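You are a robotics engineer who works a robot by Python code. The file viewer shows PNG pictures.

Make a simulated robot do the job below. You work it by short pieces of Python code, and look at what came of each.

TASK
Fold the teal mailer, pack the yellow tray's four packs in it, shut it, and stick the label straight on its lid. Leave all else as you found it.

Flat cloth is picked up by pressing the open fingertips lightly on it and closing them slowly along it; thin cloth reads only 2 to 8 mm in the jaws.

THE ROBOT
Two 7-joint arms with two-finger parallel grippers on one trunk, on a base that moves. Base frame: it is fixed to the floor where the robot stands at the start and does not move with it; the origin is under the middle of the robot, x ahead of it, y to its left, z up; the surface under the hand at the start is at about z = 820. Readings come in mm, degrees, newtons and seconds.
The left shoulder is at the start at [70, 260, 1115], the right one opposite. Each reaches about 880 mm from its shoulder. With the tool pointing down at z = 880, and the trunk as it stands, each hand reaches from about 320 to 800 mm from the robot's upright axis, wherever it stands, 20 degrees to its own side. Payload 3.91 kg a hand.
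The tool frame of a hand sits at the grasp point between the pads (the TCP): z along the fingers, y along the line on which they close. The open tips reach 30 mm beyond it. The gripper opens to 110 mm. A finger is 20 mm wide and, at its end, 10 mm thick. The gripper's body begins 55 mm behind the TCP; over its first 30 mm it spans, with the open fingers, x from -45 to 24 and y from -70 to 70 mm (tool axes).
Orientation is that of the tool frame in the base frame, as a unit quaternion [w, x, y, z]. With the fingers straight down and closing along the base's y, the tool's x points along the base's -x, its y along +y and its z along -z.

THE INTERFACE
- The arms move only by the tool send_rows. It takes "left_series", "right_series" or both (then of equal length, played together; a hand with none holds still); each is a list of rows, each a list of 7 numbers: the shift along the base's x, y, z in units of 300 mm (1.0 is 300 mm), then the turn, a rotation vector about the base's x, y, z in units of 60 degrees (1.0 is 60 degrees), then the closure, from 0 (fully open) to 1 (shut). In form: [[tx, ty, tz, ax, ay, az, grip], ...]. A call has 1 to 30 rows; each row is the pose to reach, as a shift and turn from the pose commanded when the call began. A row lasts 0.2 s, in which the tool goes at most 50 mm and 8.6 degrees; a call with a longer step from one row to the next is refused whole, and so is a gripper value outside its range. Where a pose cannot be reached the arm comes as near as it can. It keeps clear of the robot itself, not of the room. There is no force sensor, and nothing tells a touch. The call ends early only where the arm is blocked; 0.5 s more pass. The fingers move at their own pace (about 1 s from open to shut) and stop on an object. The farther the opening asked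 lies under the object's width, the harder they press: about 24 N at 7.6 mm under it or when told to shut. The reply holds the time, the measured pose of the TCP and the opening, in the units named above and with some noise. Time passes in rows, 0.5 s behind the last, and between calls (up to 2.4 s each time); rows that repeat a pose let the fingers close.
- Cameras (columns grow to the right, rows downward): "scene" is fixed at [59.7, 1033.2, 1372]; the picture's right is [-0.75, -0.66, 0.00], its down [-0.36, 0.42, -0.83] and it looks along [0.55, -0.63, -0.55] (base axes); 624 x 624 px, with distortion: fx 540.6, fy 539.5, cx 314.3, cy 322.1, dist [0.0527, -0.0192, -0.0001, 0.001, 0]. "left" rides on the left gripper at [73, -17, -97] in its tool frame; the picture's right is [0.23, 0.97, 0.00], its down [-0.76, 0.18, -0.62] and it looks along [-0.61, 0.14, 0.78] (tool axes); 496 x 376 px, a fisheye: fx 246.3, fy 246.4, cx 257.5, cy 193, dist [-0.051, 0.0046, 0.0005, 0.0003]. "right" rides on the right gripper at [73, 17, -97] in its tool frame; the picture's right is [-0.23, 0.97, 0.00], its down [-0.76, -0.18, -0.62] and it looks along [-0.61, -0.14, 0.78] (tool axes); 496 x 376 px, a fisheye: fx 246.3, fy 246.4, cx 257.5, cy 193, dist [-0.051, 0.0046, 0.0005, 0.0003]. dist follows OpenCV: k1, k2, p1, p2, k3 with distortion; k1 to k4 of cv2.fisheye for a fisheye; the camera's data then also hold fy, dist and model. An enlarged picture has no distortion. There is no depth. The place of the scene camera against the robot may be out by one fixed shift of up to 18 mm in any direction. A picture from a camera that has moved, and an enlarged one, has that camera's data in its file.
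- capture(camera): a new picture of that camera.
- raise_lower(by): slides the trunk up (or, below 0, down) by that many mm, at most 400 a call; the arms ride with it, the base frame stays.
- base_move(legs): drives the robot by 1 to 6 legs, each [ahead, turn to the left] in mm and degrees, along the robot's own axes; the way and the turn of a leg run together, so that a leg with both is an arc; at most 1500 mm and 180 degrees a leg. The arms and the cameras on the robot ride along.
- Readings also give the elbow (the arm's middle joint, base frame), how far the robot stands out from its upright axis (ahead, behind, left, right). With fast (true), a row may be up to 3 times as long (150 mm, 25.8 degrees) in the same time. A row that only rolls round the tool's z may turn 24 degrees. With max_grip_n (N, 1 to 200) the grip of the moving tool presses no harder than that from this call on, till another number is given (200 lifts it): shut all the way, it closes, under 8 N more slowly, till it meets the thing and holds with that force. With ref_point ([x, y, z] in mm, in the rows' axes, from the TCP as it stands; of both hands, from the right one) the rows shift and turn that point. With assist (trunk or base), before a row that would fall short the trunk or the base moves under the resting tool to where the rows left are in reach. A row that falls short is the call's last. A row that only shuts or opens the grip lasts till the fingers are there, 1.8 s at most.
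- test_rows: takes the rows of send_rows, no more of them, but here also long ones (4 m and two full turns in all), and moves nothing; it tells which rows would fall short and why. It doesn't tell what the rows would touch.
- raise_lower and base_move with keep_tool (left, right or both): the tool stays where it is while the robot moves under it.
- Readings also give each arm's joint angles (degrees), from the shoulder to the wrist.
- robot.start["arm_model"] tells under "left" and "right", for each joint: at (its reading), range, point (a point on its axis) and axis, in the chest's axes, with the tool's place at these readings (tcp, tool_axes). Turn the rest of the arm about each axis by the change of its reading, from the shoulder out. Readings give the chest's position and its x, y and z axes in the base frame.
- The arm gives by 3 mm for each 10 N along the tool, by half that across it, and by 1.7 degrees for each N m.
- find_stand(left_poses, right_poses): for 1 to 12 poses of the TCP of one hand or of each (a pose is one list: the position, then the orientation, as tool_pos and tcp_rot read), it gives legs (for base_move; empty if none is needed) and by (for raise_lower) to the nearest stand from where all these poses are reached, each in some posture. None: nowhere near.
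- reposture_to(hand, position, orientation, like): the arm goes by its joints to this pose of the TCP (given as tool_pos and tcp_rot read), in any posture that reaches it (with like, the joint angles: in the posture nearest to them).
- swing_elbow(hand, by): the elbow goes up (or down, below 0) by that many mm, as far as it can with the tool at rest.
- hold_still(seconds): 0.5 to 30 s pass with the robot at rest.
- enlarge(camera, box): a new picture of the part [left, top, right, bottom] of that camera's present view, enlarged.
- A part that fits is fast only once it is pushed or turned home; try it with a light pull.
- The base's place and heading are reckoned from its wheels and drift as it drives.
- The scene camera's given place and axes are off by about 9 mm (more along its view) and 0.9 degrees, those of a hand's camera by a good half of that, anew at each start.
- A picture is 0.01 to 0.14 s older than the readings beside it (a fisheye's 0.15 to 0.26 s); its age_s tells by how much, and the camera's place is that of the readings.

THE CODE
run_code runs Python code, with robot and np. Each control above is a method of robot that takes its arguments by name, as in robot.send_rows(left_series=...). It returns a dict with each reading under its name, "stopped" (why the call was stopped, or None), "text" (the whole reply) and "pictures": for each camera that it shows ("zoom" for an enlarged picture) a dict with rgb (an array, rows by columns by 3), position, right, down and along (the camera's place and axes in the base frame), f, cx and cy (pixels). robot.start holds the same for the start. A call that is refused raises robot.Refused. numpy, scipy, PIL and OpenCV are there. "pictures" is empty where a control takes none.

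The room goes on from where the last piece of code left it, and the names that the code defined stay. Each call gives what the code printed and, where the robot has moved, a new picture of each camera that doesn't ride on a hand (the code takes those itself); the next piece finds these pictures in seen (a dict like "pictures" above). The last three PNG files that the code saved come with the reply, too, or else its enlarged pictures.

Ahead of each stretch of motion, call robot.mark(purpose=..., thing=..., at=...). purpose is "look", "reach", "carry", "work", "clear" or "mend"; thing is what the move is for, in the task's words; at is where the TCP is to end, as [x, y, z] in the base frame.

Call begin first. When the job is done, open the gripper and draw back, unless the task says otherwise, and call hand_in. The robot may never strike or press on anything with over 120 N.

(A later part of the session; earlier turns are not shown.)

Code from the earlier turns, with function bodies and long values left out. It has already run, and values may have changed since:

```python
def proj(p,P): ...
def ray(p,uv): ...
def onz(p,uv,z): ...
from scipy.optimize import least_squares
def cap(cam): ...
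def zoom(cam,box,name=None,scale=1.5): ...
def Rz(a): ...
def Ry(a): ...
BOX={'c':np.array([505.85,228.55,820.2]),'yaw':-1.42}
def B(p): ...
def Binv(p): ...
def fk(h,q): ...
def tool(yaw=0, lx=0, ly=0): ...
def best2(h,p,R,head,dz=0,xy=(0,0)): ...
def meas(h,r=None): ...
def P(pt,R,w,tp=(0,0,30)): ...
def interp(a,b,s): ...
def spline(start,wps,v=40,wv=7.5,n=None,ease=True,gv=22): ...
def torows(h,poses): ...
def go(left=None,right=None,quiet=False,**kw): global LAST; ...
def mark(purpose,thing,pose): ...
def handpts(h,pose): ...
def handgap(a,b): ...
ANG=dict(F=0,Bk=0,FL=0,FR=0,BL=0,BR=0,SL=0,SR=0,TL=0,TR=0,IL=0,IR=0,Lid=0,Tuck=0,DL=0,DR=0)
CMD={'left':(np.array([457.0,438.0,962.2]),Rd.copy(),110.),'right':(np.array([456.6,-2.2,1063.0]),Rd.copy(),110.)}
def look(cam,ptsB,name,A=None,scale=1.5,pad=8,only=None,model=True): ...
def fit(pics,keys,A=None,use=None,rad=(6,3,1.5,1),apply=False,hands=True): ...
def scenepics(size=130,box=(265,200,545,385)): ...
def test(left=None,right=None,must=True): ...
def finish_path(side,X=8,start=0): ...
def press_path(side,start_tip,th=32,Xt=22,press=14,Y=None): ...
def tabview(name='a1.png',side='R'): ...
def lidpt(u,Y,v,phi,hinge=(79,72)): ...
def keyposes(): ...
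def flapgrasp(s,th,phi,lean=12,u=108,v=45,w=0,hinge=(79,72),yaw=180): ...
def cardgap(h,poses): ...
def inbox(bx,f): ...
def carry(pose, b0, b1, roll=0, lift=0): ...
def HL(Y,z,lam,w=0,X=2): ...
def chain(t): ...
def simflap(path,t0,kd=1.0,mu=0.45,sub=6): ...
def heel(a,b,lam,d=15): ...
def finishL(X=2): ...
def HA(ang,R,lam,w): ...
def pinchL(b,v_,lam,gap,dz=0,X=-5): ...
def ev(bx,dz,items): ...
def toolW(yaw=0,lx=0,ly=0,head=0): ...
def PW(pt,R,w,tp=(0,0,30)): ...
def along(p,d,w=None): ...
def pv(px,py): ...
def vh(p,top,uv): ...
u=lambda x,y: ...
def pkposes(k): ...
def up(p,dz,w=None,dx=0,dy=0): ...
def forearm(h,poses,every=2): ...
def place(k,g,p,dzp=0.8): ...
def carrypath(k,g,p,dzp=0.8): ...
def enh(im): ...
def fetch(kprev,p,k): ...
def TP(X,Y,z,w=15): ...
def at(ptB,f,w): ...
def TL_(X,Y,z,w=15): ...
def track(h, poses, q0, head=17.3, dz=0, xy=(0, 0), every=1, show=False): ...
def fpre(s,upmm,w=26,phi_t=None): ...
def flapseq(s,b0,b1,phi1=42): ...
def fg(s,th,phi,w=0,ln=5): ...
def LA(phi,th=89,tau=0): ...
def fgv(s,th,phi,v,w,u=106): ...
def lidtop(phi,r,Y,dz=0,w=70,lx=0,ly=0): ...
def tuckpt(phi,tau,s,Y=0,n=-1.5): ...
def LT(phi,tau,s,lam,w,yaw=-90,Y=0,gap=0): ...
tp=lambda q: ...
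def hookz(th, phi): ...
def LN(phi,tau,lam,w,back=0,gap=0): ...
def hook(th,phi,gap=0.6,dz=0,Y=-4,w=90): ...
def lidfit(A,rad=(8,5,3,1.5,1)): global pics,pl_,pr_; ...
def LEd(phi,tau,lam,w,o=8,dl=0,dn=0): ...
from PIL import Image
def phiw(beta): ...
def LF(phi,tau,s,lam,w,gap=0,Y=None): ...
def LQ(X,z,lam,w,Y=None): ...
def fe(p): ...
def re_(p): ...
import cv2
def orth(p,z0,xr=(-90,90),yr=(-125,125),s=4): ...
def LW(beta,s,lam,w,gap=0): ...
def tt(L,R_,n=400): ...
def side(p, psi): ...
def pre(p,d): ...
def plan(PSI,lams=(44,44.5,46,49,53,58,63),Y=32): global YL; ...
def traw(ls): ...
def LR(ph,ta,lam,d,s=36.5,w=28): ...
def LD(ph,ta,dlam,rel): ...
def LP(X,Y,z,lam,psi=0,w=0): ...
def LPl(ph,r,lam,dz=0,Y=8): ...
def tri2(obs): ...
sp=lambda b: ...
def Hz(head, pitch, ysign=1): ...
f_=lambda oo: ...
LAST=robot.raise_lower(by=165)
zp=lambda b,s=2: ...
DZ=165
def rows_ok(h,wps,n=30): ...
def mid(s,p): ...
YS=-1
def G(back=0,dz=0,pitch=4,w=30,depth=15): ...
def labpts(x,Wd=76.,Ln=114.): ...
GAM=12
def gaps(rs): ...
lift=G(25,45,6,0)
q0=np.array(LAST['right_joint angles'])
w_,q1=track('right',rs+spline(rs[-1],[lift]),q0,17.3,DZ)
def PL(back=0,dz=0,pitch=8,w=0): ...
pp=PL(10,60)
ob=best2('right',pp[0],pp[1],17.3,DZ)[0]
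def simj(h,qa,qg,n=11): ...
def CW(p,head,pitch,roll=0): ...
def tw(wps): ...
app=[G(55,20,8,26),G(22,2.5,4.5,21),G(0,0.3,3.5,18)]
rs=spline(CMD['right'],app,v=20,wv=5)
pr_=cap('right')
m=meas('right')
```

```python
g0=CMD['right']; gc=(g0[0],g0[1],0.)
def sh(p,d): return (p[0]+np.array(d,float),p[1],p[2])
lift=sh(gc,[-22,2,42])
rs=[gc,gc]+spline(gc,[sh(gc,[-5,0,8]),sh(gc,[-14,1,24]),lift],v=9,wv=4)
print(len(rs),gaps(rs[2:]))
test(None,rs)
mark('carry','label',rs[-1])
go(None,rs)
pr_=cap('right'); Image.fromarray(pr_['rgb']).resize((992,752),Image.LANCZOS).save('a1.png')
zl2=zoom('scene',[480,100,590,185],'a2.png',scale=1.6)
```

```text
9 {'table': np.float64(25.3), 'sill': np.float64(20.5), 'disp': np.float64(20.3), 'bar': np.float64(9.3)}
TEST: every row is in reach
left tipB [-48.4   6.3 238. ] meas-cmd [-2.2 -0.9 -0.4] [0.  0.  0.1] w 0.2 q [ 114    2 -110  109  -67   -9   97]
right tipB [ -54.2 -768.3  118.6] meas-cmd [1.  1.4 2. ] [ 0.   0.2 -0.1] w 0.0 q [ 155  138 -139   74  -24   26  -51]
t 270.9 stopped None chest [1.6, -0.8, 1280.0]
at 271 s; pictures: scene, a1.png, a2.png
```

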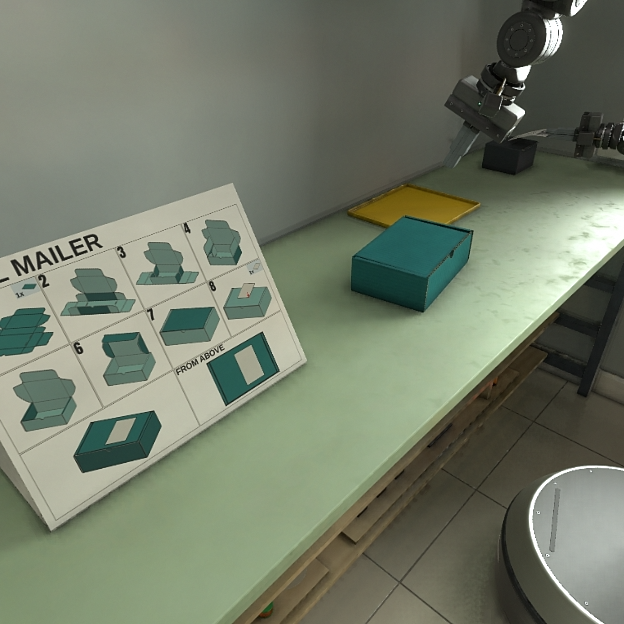

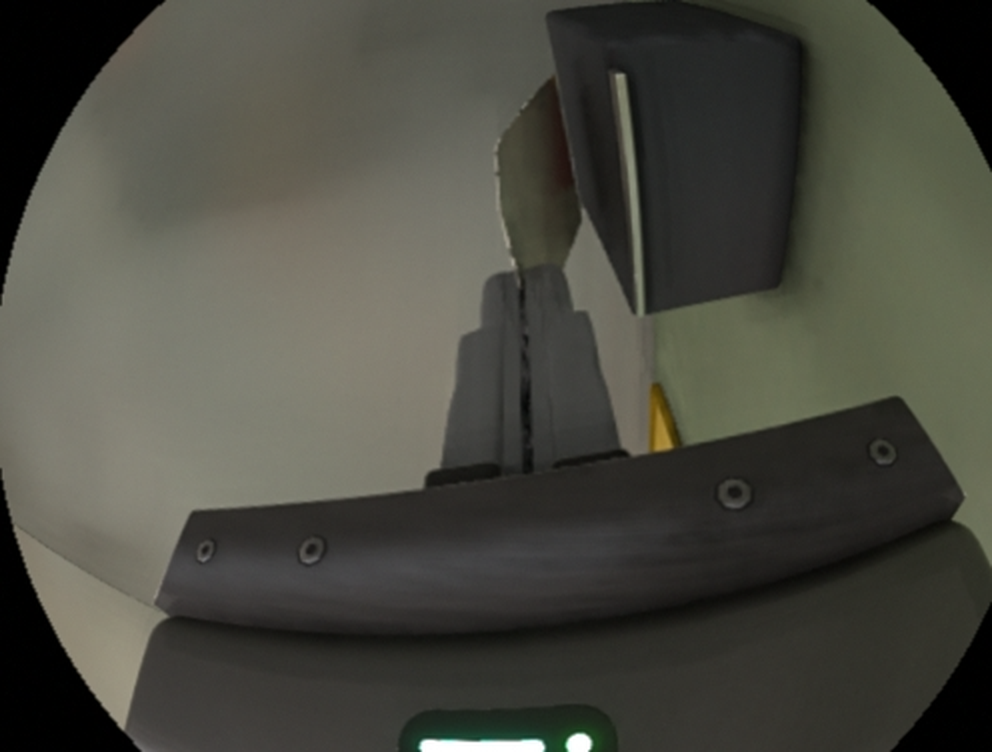

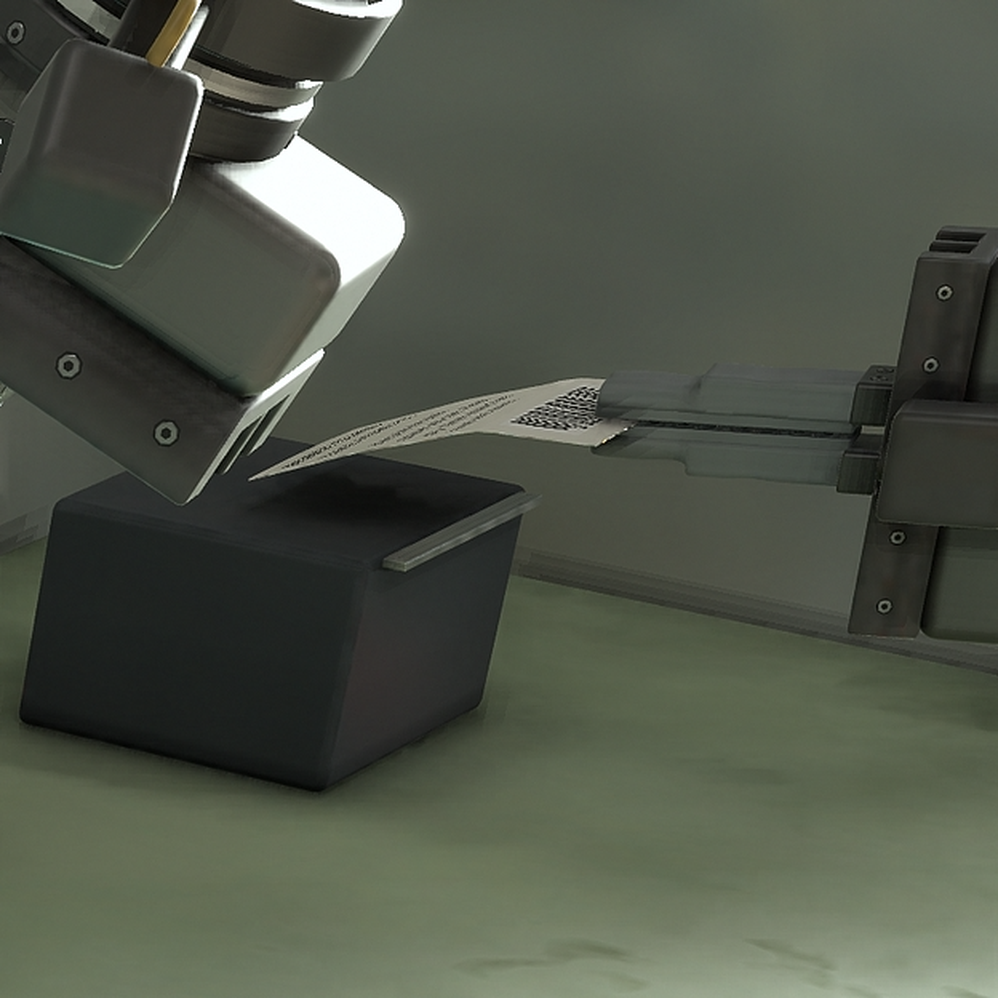

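```python
zr=zoom('right',[220,20,340,150],'a1.png',scale=2)
zl2=zoom('scene',[496,112,562,152],'a2.png',scale=2)
for yaw,lx in ((180,-18),(180,-25)):
    for X in (45,-45):
        l=P([X,-20,74],tool(yaw,lx,0),36); print('L',yaw,lx,X,f_(best2('left',l[0],l[1],17.3,DZ)[:1]))
```

```text
L 180 -18 45 [(17, [85, -6, -105, 63, -66, -14, -29], [364, 314, 1239])]
L 180 -18 -45 [(17, [95, -5, -120, 92, -59, -14, -2], [365, 323, 1295])]
L 180 -25 45 [(19, [84, -3, -104, 72, -64, -25, -26], [361, 331, 1231])]
L 180 -25 -45 [(17, [95, -6, -121, 97, -59, -24, 3], [365, 320, 1294])]
at 271 s; pictures: a1.png, a2.png
```

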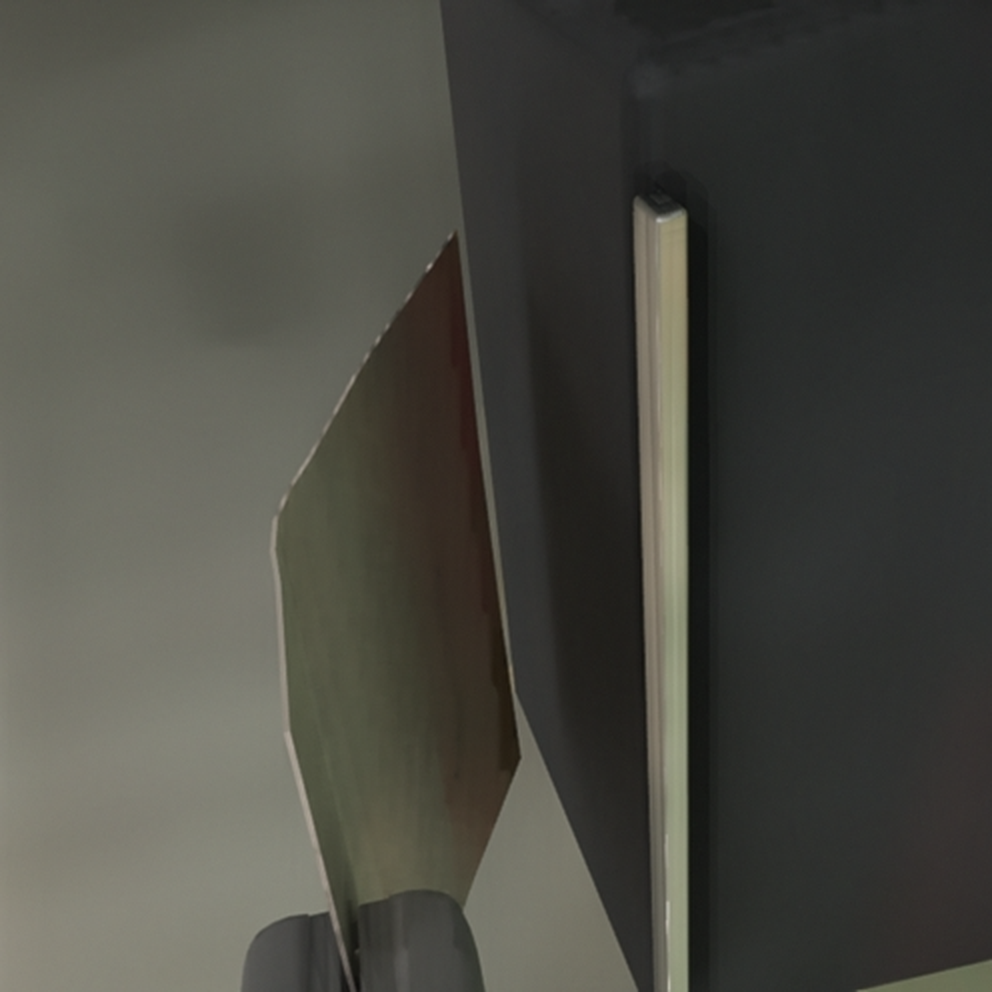

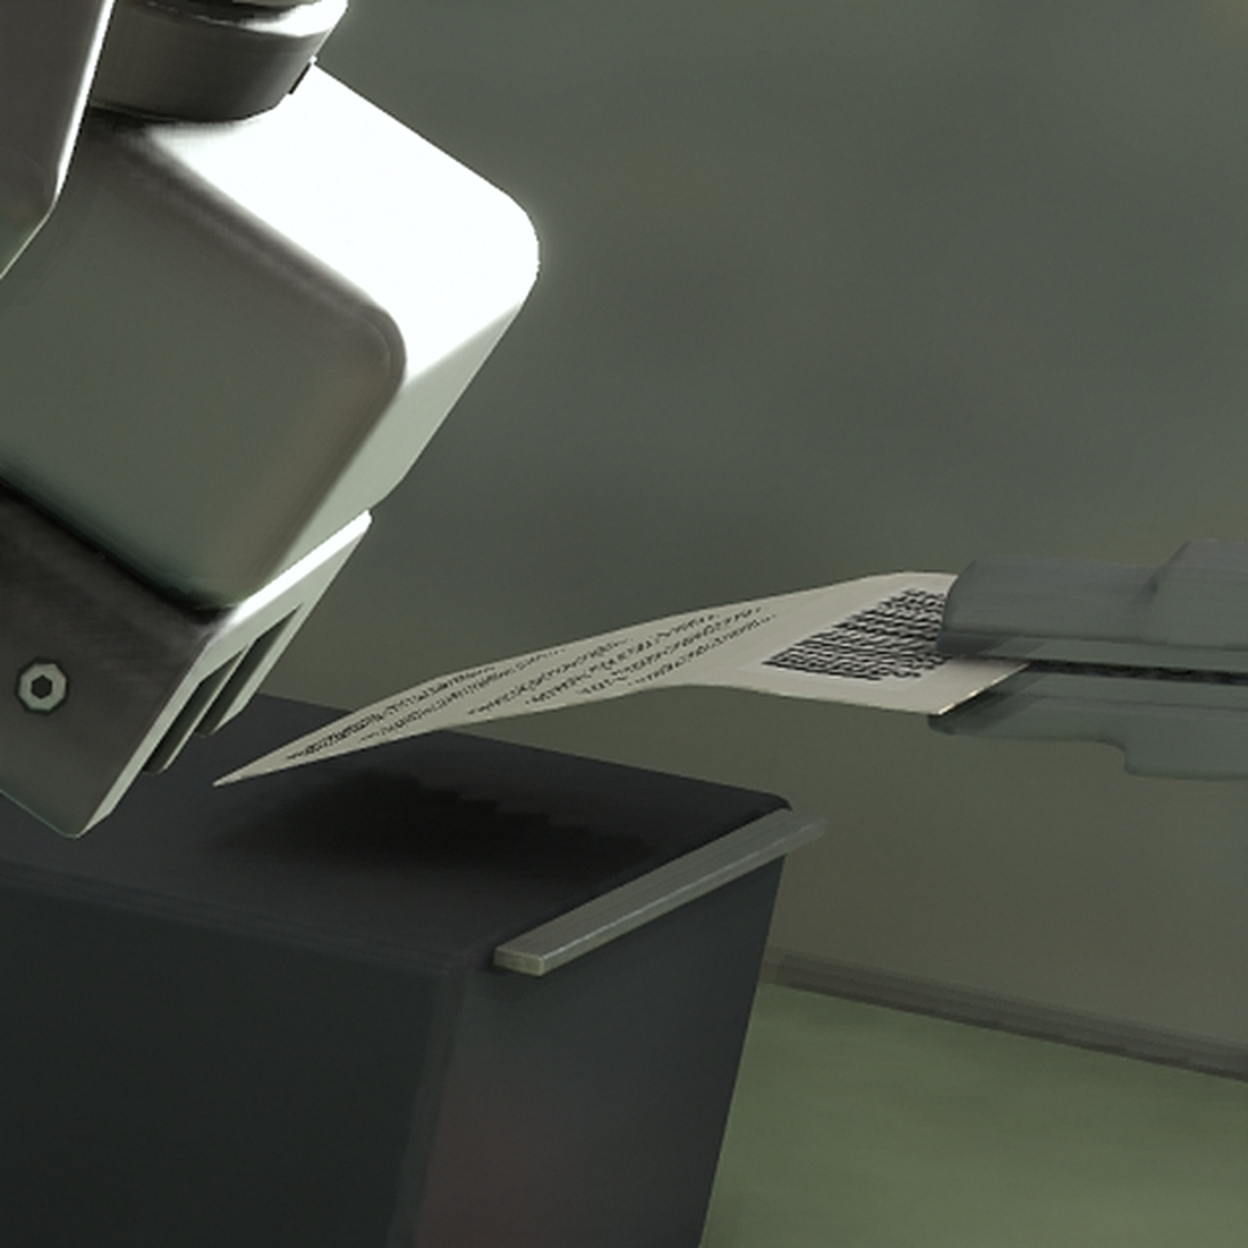

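```python
def Rlab(Rt,g): return Rt@Hz(0,0,YS).T@Rz(-g)   # label axes (x long, y left, z up) for a grip turned by g
def chainpts(pose,x,seg=(38,38,38)):
    # x: depth, lateral, gamma, b1, b2 ; rows: (right,left) corners of each joint line
    Rl=Rlab(pose[1],x[2]); o=pose[0]+pose[1]@[0,0,30]-Rl@np.array([x[0],x[1],0]); out=[]; a=0
    for L,b in zip((0,)+tuple(seg),(0,0,x[3],x[4])):
        a+=b; o=o+Rl@Ry(a)@np.array([L,0,0]); out+= [o-Rl[:,1]*38,o+Rl[:,1]*38]
    return np.array(out)
m=meas('right')
ob=[(zr,0,(287,733)),(zr,2,(273,520)),(zr,6,(457,230)),(zr,7,(520,760))]
ob2=[(zl2,1,(938,714)),(zl2,7,(214,786))]
def rf(x):
    c=chainpts(m,x); return np.r_[np.concatenate([proj(p,c[i:i+1])[0]-zp(uv) for p,i,uv in ob]),0.3*np.concatenate([proj(p,c[i:i+1]+np.array([x[5],0,x[6]]))[0]-zp(uv) for p,i,uv in ob2]),0.2*x[5:]]
r=least_squares(rf,[16,1.6,12,20,5,0,0]); print(r.x.round(2),r.fun.round(1)); LX=r.x[:5]
print(chainpts(m,LX).round(1))
```

```text
[ 9.14 -2.02 13.29  3.28 36.63 -7.56 -0.04] [-4.5  0.1 -2.9  1.4 -0.7  2.4  0.7 -3.1 -2.2 -1.5  2.1  1.4 -1.5 -0. ]
[[ 608.2 -632.6  939.9]
 [ 611.6 -556.6  938.8]
 [ 646.1 -634.3  937.5]
 [ 649.5 -558.4  936.4]
 [ 683.8 -636.   933. ]
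 [ 687.2 -560.1  931.8]
 [ 711.3 -637.6  906.8]
 [ 714.7 -561.7  905.7]]
at 271 s; pictures: none, as the robot has not moved
```

```python
print('tips',(m[0]+m[1]@[0,0,30]).round(1))
print(tri2([(zr,zp((520,760))),(zl2,zp((214,786)))]),tri2([(zr,zp((273,520))),(zl2,zp((895,573)))]))
def onplane(p,uv,o,n): d=ray(p,zp(uv)); return p['position']+d*((o-p['position'])@n)/(d@n)
for uv in ((287,733),(273,545),(273,520)): print(uv,onplane(zr,uv,m[0],m[1][:,1]).round(1))
for uv in ((938,714),(700,683),(895,573)): print(uv,onplane(zl2,uv,m[0],m[1][:,1]).round(1))
for uv in ((287,733),(273,520),(457,230)): print('y-',uv,onplane(zr,uv,np.array([620,-636.5,0]),Rz(-1.2)[:,1]).round(1))
for uv in ((520,760),): print('y+',uv,onplane(zr,uv,np.array([620,-560.5,0]),Rz(-1.2)[:,1]).round(1))
for uv in ((938,714),(700,683),(460,737),(214,786)): print('y+ scene',uv,onplane(zl2,uv,np.array([620,-560.5,0]),Rz(-1.2)[:,1]).round(1))
```

```text
tips [ 619.  -597.   938.8]
(array([ 710.22, -563.25,  906.45]), [0.2, 0.2]) (array([ 640.01, -636.49,  936.19]), [0.6, 0.6])
(287, 733) [ 614.3 -629.2  939.4]
(273, 545) [ 646.1 -632.1  937.5]
(273, 520) [ 653.4 -631.7  937. ]
(938, 714) [ 599.4 -550.2  939.5]
(700, 683) [ 635.3 -552.   937.2]
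(895, 573) [ 636.7 -626.9  938. ]
y- (287, 733) [ 601.2 -636.1  938.9]
y- (273, 520) [ 639.3 -636.9  936.8]
y- (457, 230) [ 710.1 -638.4  906.8]
y+ (520, 760) [ 711.7 -562.4  906.5]
y+ scene (938, 714) [ 602.8 -560.1  936.8]
y+ scene (700, 683) [ 638.6 -560.9  934.8]
y+ scene (460, 737) [ 673.  -561.6  920.6]
y+ scene (214, 786) [ 709.8 -562.4  906.5]
at 271 s; pictures: none, as the robot has not moved
```

```python
LX=np.array([17,1.4,12,19.3,0.]); YC=-20.; XF=57.
def zlid(X): return 74-(76-X)*np.tan(np.radians(1.0))
def RL(beta,p,gap=0,w=0,dX=0):
    b=np.radians(beta); a=np.radians(p)
    far=np.array([XF+dX,YC,zlid(XF)+gap]); h=far+76*np.array([-np.cos(b),0,np.sin(b)]); t=h+(38-LX[0])*np.array([-np.cos(a),0,np.sin(a)])+[0,LX[1],0]
    return PW(B(t),Rz(BOX['yaw'])@Ry(p)@Rz(LX[2])@Hz(0,0,YS),w)
pp=RL(23,5,16)
print(Binv(chainpts(pp,LX)).round(1))
def LWp(X,dz,w=36,lam=18,Y=None): return P([X,YC if Y is None else Y,zlid(X)+dz],tool(180,-lam,0),w,(-8.5,0,30))
Lw=LWp(50,85)
c0=CMD['right']
def tb(rs,ls=None):
    rs=rs if len(rs)<=30 else [rs[i] for i in np.linspace(0,len(rs)-1,30).round().astype(int)]
    t=robot.test_rows(right_series=torows('right',rs))['text']; return 'OK' if 'every row is in reach' in t else t[28:215]
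cands={}
for name,(z1,z2,z3,x2) in {'a':(1080,1130,1050,640),'b':(1060,1100,1020,630),'c':(1050,1070,1000,620),'d':(1100,1140,1030,640)}.items():
    wps=[CW([612,-490,z1],12,14),CW([x2,-220,z2],16,19),CW([560,10,z3],20,13),pp]
    cands[name]=spline(c0,wps,v=42); print(name,len(cands[name]),tb(cands[name]+[RL(12,12),RL(1,21)]))
```

```text
[[-50.8 -58.  122.7]
 [-50.8  18.  122.7]
 [-13.  -58.  119.4]
 [-13.   18.  119.4]
 [ 21.7 -58.  103.7]
 [ 21.7  18.  103.7]
 [ 56.3 -58.   88.1]
 [ 56.3  18.   88.1]]
a 23  row 16 (row 16: the arm would meet the robot's body; short by 10.0 mm and 0.0 degrees; another posture of the arm reaches the last pose; with assist the robot looks for a place from whic
b 22 OK
c 21  row 9, 10, 11, 12, 13, 14, 15, 16, 17, 18, 19, 20, 21, 22, 23 (row 9: joint 1, 3 at its end (1 is at the shoulder); short by 5.0 mm and 0.0 degrees; another posture of the arm reaches th
d 23 OK
at 271 s; pictures: scene
```

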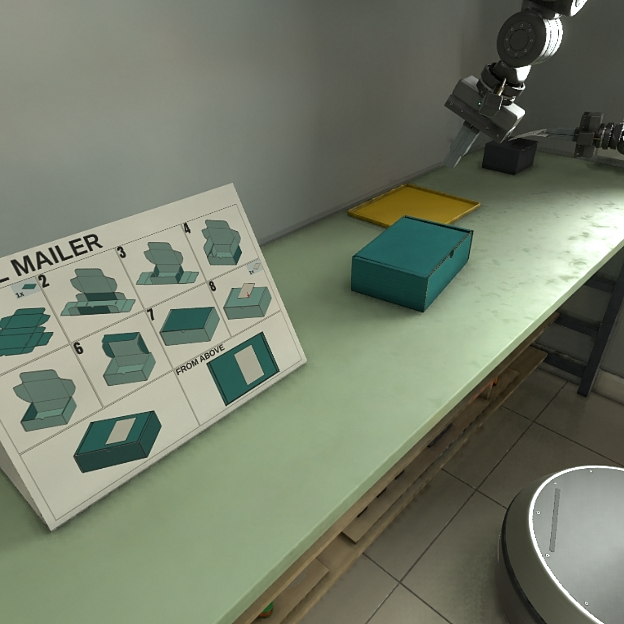

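```python
pp=RL(23,5,24)
def arc(z1,z2,z3,x2,x3,v=40): return spline(c0,[CW([612,-490,z1],12,14),CW([x2,-220,z2],16,19),CW([x3,10,z3],20,12),pp],v=v)
for z1,z2 in ((1070,1115),(1090,1125),(1105,1140)):
    for z3,x3 in ((1010,560),(1010,585),(1025,575)):
        print(z1,z2,z3,x3,[tb(arc(z1,z2,z3,640,x3,v)+[RL(12,12),RL(1,21)])[:40] for v in (42,36)])
```

```text
1070 1115 1010 560 ['OK', 'OK']
1070 1115 1010 585 ['OK', 'OK']
1070 1115 1025 575 ['OK', 'OK']
1090 1125 1010 560 ['OK', 'OK']
1090 1125 1010 585 ['OK', 'OK']
1090 1125 1025 575 ['OK', 'OK']
1105 1140 1010 560 ['OK', 'OK']
1105 1140 1010 585 ['OK', 'OK']
1105 1140 1025 575 ['OK', 'OK']
at 271 s; pictures: scene
```

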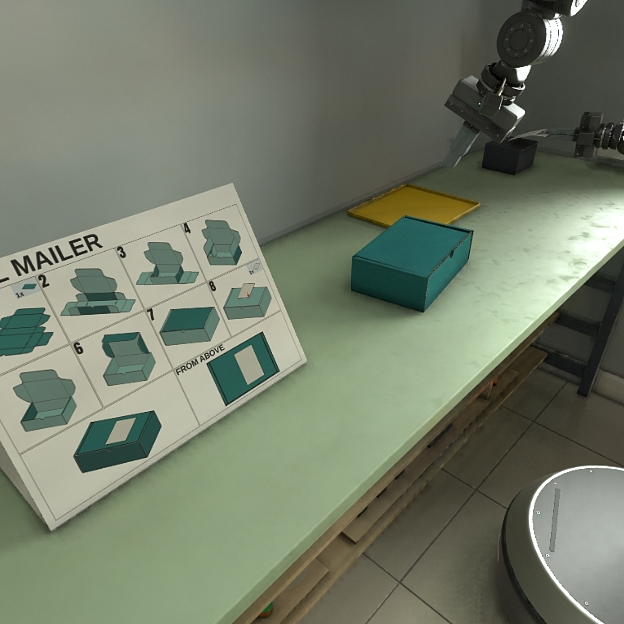

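```python
from scipy.spatial import cKDTree
rs=arc(1085,1122,1010,640,570,38)
Lw=LWp(52,95)
lm=interp(CMD['left'],Lw,0.5); lm=up(lm,12,dy=22)
l1=spline(CMD['left'],[lm,Lw],n=16)
ls=[CMD['left']]*(len(rs)-16-3)+l1+[Lw]*3
def labcloud(p):
    c=chainpts(p,LX); pts=[]
    for k in range(3):
        for a in np.linspace(0,1,5):
            for b in np.linspace(0,1,7): pts.append((c[2*k]*(1-b)+c[2*k+1]*b)*(1-a)+(c[2*k+2]*(1-b)+c[2*k+3]*b)*a)
    return np.array(pts)
for l,r_ in list(zip(ls,rs))[-11:]:
    lc=labcloud(r_); hb=Binv(handpts('right',r_)); over=(abs(hb[:,0])<85)&(abs(hb[:,1])<125)
    print(Binv(r_[0]).round(0),'label-left',cKDTree(handpts('left',l)).query(lc)[0].min().round(0),'hands',round(handgap(l,r_)),'label low',Binv(lc)[:,2].min().round(0),'hand over box',hb[over,2].min().round(0) if over.any() else None)
print(len(rs),cardgap('left',ls), max(labcloud(r_)[:,0].max() for r_ in rs))
test(ls,rs)
mark('carry','label',rs[-1])
go(ls,rs)
print(LAST['right_elbow'],LAST['left_elbow'])
pl_=cap('left'); pr_=cap('right')
Image.fromarray(np.hstack([pl_['rgb'],pr_['rgb']])).resize((1488,564),Image.LANCZOS).save('a2.png')
look('scene',[[-160,-130,0],[100,130,0],[0,-120,200],[-160,130,0]],'a3.png')
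```

```text
[  -3. -332.  294.] label-left 246.0 hands 252 label low 231.0 hand over box None
[  -8. -300.  277.] label-left 209.0 hands 217 label low 215.0 hand over box None
[ -15. -268.  258.] label-left 175.0 hands 186 label low 198.0 hand over box None
[ -22. -238.  238.] label-left 144.0 hands 159 label low 181.0 hand over box None
[ -30. -207.  218.] label-left 116.0 hands 135 label low 164.0 hand over box None
[ -36. -175.  200.] label-left 93.0 hands 106 label low 148.0 hand over box None
[ -42. -142.  185.] label-left 60.0 hands 82 label low 135.0 hand over box None
[ -48. -109.  169.] label-left 36.0 hands 75 label low 123.0 hand over box 154.0
[-54. -75. 154.] label-left 44.0 hands 75 label low 112.0 hand over box 139.0
[-60. -42. 139.] label-left 57.0 hands 81 label low 101.0 hand over box 124.0
[-63. -25. 132.] label-left 63.0 hands 87 label low 96.0 hand over box 117.0
25 281.5 723.0621076043884
TEST: every row is in reach
left tipB [ 58.8 -20.9 172.7] meas-cmd [-1.4 -1.   1.5] [ 0.  -0.1  0. ] w 36.3 q [ 107  -10 -126   72  -53   10  -12]
right tipB [-33.3 -17.9 128.8] meas-cmd [ 0.6  0.7 -0.3] [-0.   0.3 -0.1] w 0.3 q [ 12   1 -66 102  65 -22 -98]
t 277.2 stopped None chest [-0.7, -0.6, 1280.7]
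[225.5, -184.4, 912.7] [355.2, 287.6, 1369.1]
at 277 s; pictures: scene, a2.png, a3.png
```

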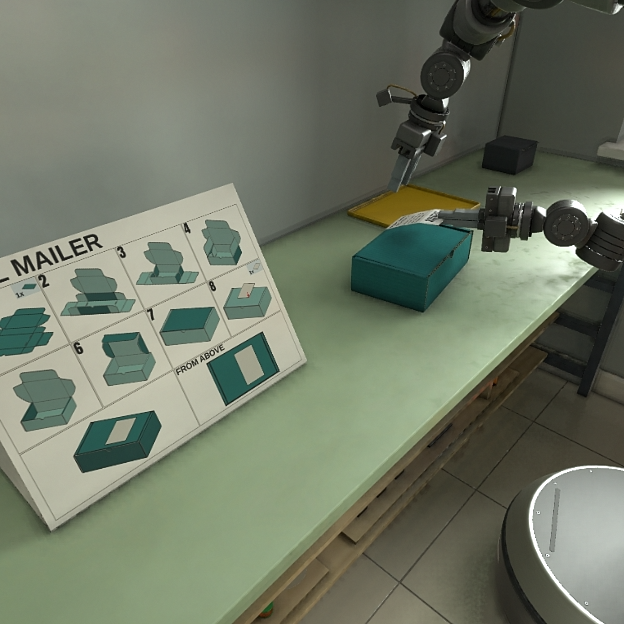

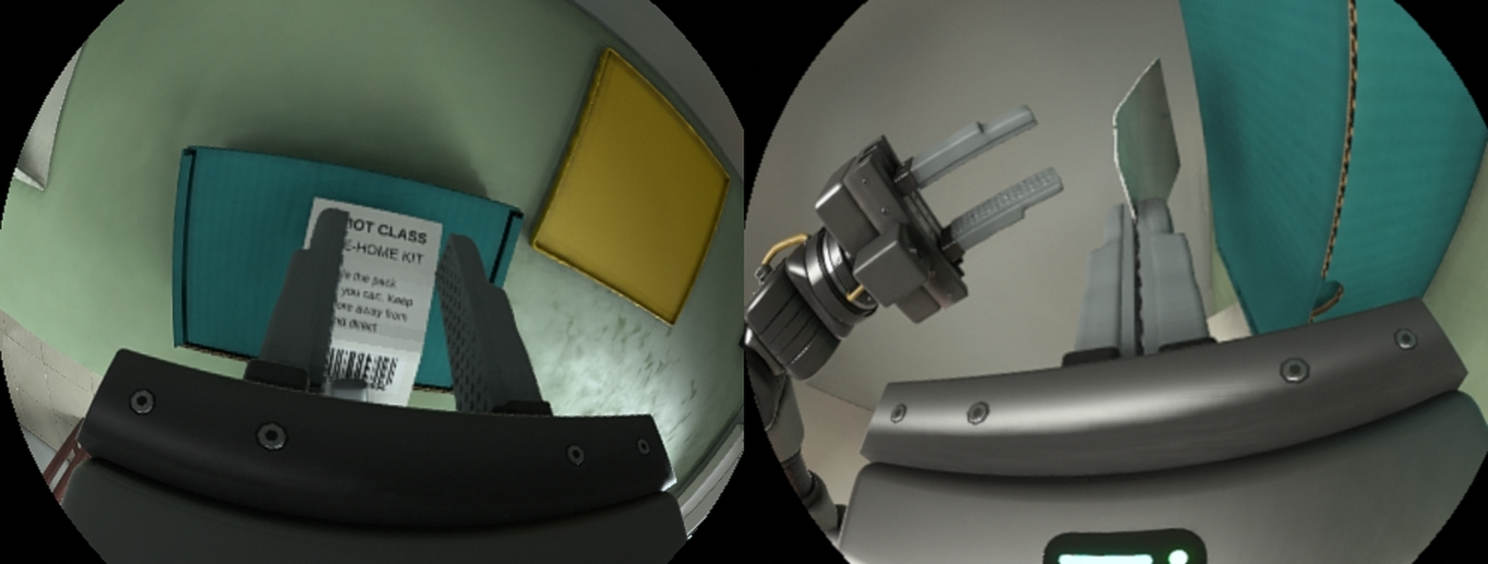

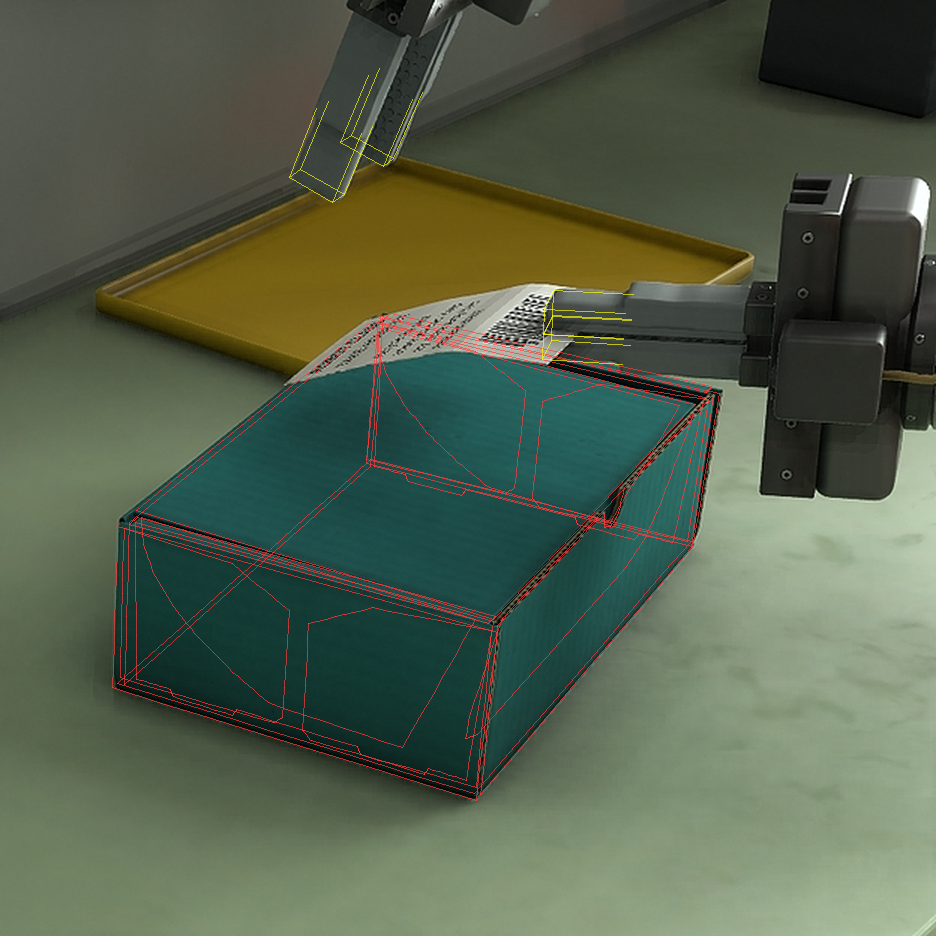

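```python
pics=scenepics(size=110,box=(320,190,500,330))+[pl_,pr_]
par=fit(pics,['x','y','yaw','F','Bk','Lid'],A={**LA(-1,88.5,88),'F':91},rad=(4,3,1.5,1),apply=True)
print('phi',180-ANG['Bk']-ANG['Lid'],BOX)
zL=zoom('left',[105,60,365,290]); zS=zoom('scene',[375,180,465,250]); zR=zoom('right',[220,20,340,150])
m=meas('right'); c=chainpts(m,LX)
def draw(z,name,s=2,extra=()):
    im=cv2.resize(z['rgb'],None,fx=s,fy=s,interpolation=cv2.INTER_CUBIC)
    for q in (proj(z,c)+.5)*s-.5: cv2.circle(im,tuple(int(round(v)) for v in q),5,(255,0,0),1)
    for q in (proj(z,B(np.array([[76,107,74],[76,-107,74],[-70,107,71.5],[-70,-107,71.5],[76.5,119.5,75],[76.5,-119.5,75],[-76.5,119.5,75],[-76.5,-119.5,75]])))+.5)*s-.5: cv2.circle(im,tuple(int(round(v)) for v in q),5,(255,255,0),1)
    Image.fromarray(im).save(name)
draw(zL,'a1.png'); draw(zS,'a2.png'); draw(zR,'a3.png')
print(Binv(c).round(1))
```

```text
fit {'x': 0.72, 'y': -2.01, 'yaw': -0.02, 'F': 90.83, 'Bk': 90.6, 'Lid': 91.82} n 248 med 0.15 {'F': (115, 0.2), 'IL': (3, 0.8), 'IR': (3, 0.7), 'SL': (86, 0.1), 'SR': (41, 0.1)}
phi -2.411716714972485 {'c': array([555.02, 168.54, 820.2 ]), 'yaw': np.float64(8.860623703371896)}
[[-51.  -55.3 130.4]
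 [-50.9  20.7 130.4]
 [-13.1 -55.4 126.9]
 [-13.1  20.6 126.9]
 [ 21.4 -55.4 111.1]
 [ 21.5  20.6 111.1]
 [ 56.  -55.4  95.3]
 [ 56.1  20.6  95.3]]
at 277 s; pictures: a1.png, a2.png, a3.png
```

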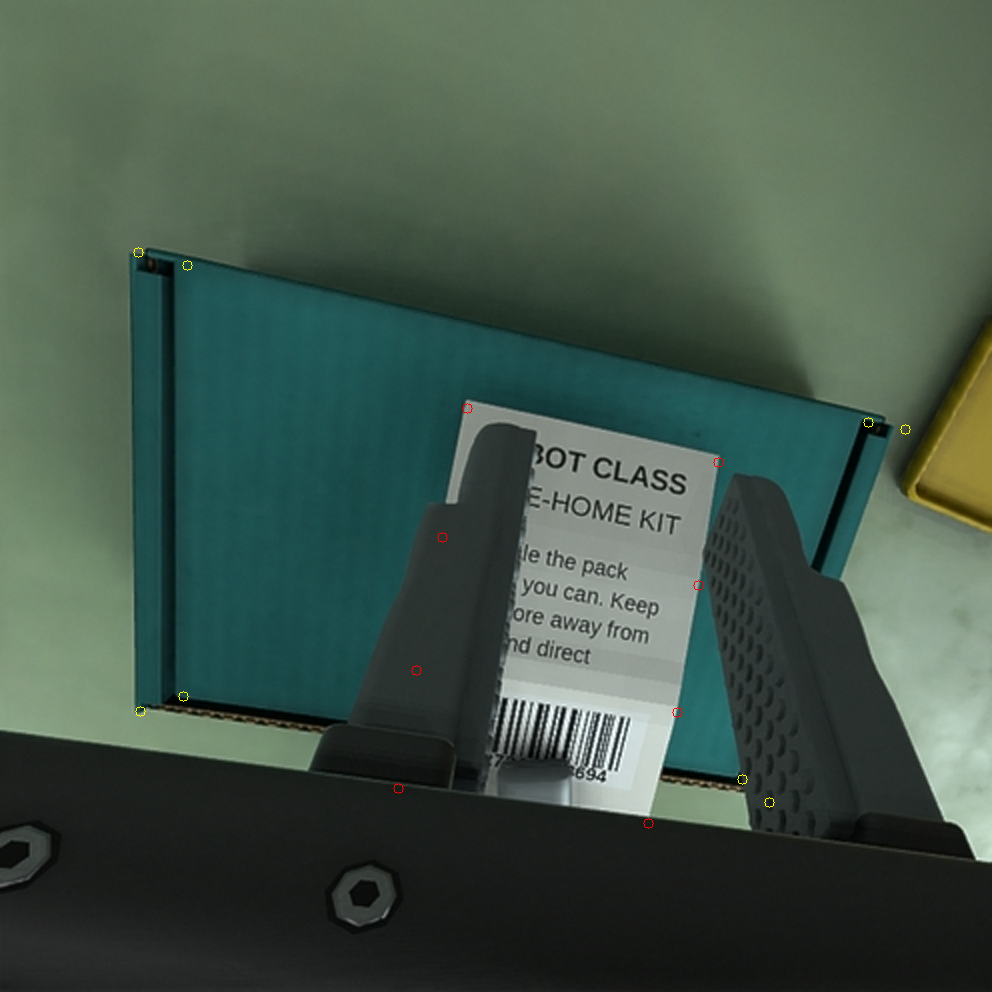

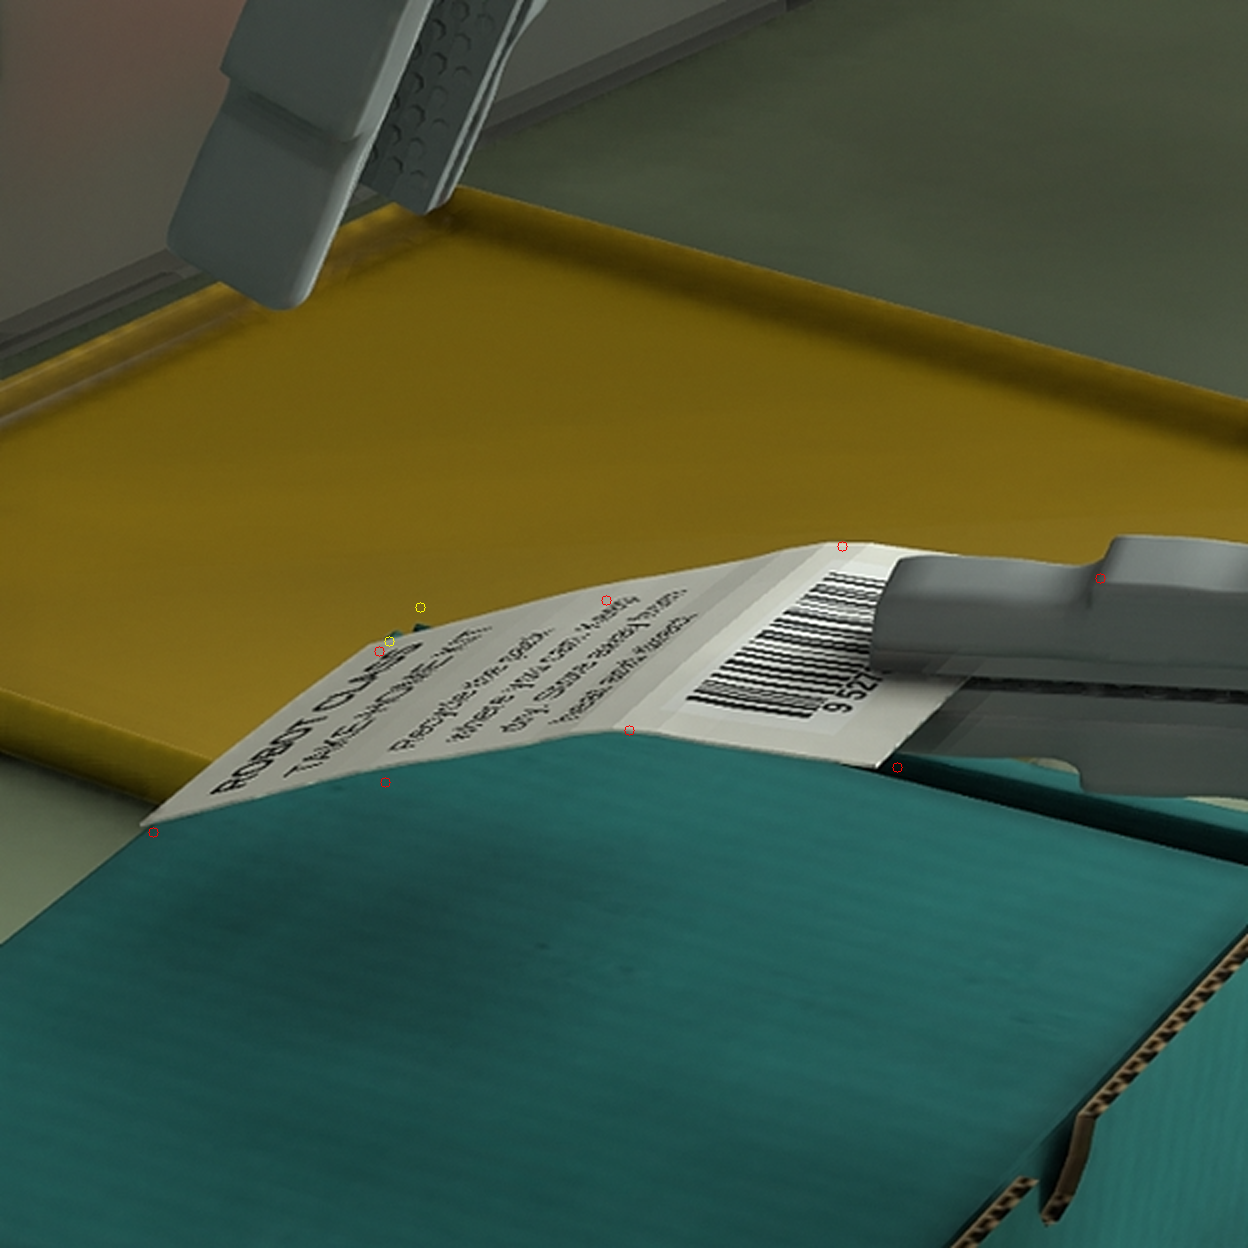

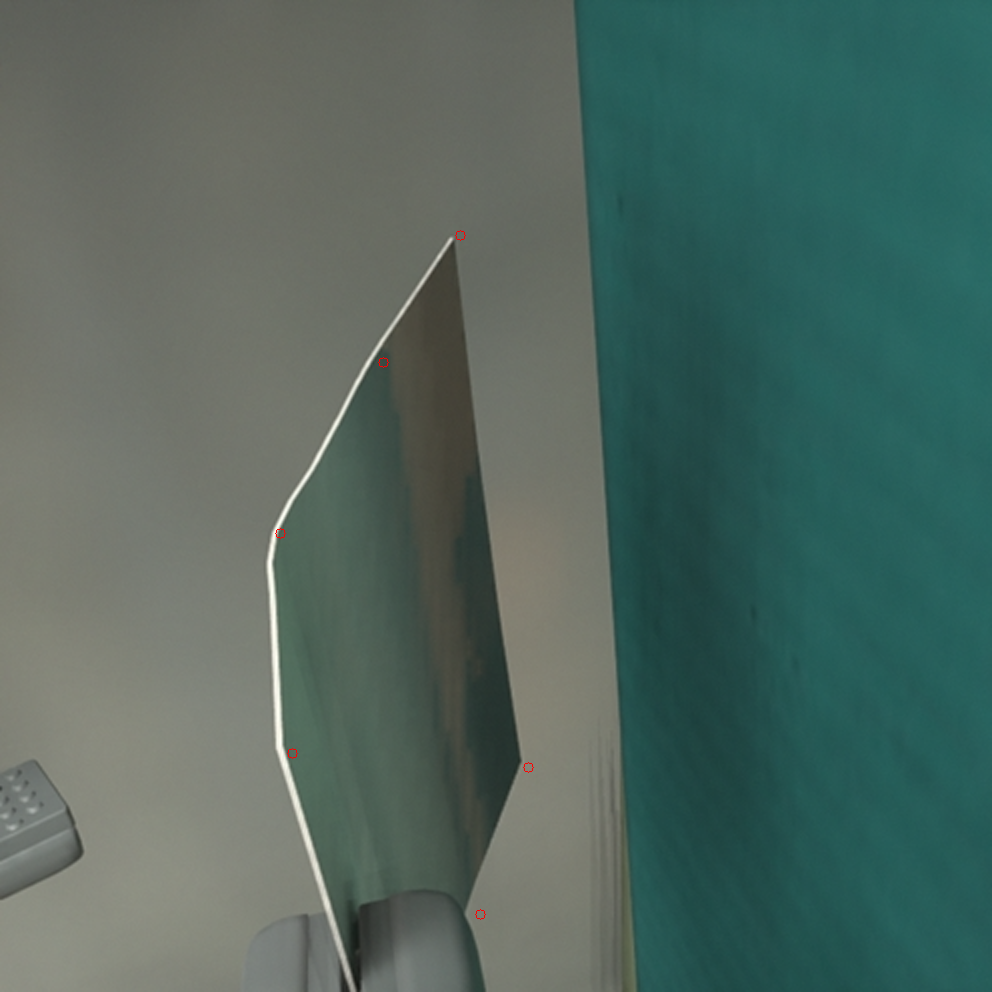

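```python
from scipy.ndimage import map_coordinates as mc
def edgefit(z,a,b,s=2,half=4,n=40,ch=None):
    # sub-pixel edge points between two display points
    g=z['rgb'].astype(float); g=g[...,0] if ch==0 else g.mean(2)
    a=np.array(zp(a,s)); b=np.array(zp(b,s)); d=(b-a)/np.linalg.norm(b-a); nn=np.array([-d[1],d[0]]); out=[]
    for t in np.linspace(0.05,0.95,n):
        o=a+(b-a)*t; ts=np.arange(-half,half+.01,.1); pts=o+ts[:,None]*nn; v=mc(g,[pts[:,1],pts[:,0]],order=3); k=np.argmax(np.abs(np.gradient(v))); out.append(pts[k])
    return np.array(out)
def lineB(z,pts,h):
    q=np.array([Binv(onz(z,p,820.2+h)) for p in pts]); c_=q.mean(0); v=np.linalg.svd(q[:,:2]-c_[:2])[2][0]
    return c_.round(1),round((np.degrees(np.arctan2(v[1],v[0]))+45)%90-45,2)
print('label far edge',lineB(zL,edgefit(zL,(466,400),(720,455),ch=0),96.5))
print('label tab right edge',lineB(zL,edgefit(zL,(676,715),(651,812),ch=0),128.5))
print('lid rear edge',lineB(zL,edgefit(zL,(190,257),(860,411),ch=0),73.5))
print('lid left edge',lineB(zL,edgefit(zL,(174,280),(174,690),half=2),73))
print('left wall outer',lineB(zL,edgefit(zL,(130,270),(135,700),ch=0),74))
print('right wall outer',lineB(zL,edgefit(zL,(890,436),(838,570),ch=0),74))
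for a,b in (((466,400),(141,824)),((720,455),(372,643))):
    x,e=tri2([(zL,zp(a)),(zS,zp(b))]); print(Binv(x).round(1),e)
```

```text
label far edge (array([ 58.5, -16.3,  96.5]), np.float64(-0.15))
label tab right edge (array([-30.5, -54.9, 128.5]), np.float64(1.27))
lid rear edge (array([78.8,  6.7, 73.5]), np.float64(0.18))
lid left edge (array([  7.1, 109.8,  73. ]), np.float64(0.88))
left wall outer (array([  4.6, 122.2,  74. ]), np.float64(0.19))
right wall outer (array([  49.2, -116.1,   74. ]), np.float64(0.29))
[58.  21.  96.2] [0.3, 0.3]
[ 57.8 -55.4  96.1] [0.5, 0.5]
at 277 s; pictures: none, as the robot has not moved
```

```python
YC=-18.2; XF=56.3
def zlid(X): return 74-(76-X)*np.tan(np.radians(1.2))
print((RL(23,5,24)[0]-CMD['right'][0]).round(1))
rs=[RL(23,5,g) for g in (19,11,4,0)]+[RL(b,p) for b,p in ((19,7.5),(14.5,10.5),(10,14),(6,17),(2.5,19.5),(0.3,21))]
YP=-17.5
ls=spline(CMD['left'],[LWp(47,45,Y=YP),LWp(44,10,Y=YP)],n=10)+[LWp(44,d,Y=YP) for d in (4,0,-2.5,-2.5)]
for l,r_ in zip(ls,rs): print(Binv(r_[0]+r_[1]@[0,0,30]).round(1),Binv(l[0]+l[1]@[-8.5,0,30]).round(0),round(handgap(l,r_)))
hb=Binv(handpts('right',rs[-1])); over=(abs(hb[:,0])<77)&(abs(hb[:,1])<120); print('hand over box',hb[over,2].min(),'lowest',hb[:,2].min(), 'front gap',hb[hb[:,2]<72,0].max())
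test(ls,rs)
mark('carry','label',rs[-1])
go(ls,rs)
print(LAST['right_elbow'])
zL=zoom('left',[60,20,420,330],'a1.png',scale=2); zS=zoom('scene',[375,195,475,275],'a2.png',scale=2)
```

```text
[ 0.  -0.2 -0.1]
[-34.6 -16.8 124.1] [ 51. -18. 164.] 87
[-34.6 -16.8 116.1] [ 50. -18. 154.] 86
[-34.6 -16.8 109.1] [ 49. -18. 145.] 84
[-34.6 -16.8 105.1] [ 48. -18. 135.] 82
[-36.4 -16.8 101.1] [ 48. -18. 126.] 80
[-37.9 -16.8  96.4] [ 47. -17. 116.] 79
[-38.9 -16.8  91.9] [ 46. -17. 107.] 77
[-39.4 -16.8  87.7] [ 45. -17.  98.] 73
[-39.4 -16.8  83.9] [ 44. -17.  88.] 67
[-39.3 -16.8  81.5] [ 44. -17.  83.] 64
hand over box 71.43011088939828 lowest 55.370749761333165 front gap -40.94680381282466
TEST: every row is in reach
left tipB [ 49.5 -16.8  77.2] meas-cmd [-2.7  0.7  3.7] [ 0.  -0.1  0. ] w 36.0 q [  92   -9 -121   66  -55   -3  -19]
right tipB [-37.5 -15.9  83.3] meas-cmd [1.8 1.  1.8] [-0.2 -0.1  0. ] w 0.3 q [ 11   0 -62 103  65 -38 -99]
t 280.1 stopped None chest [-2.4, -0.4, 1280.9]
[218.9, -168.5, 912.5]
at 280 s; pictures: scene, a1.png, a2.png
```

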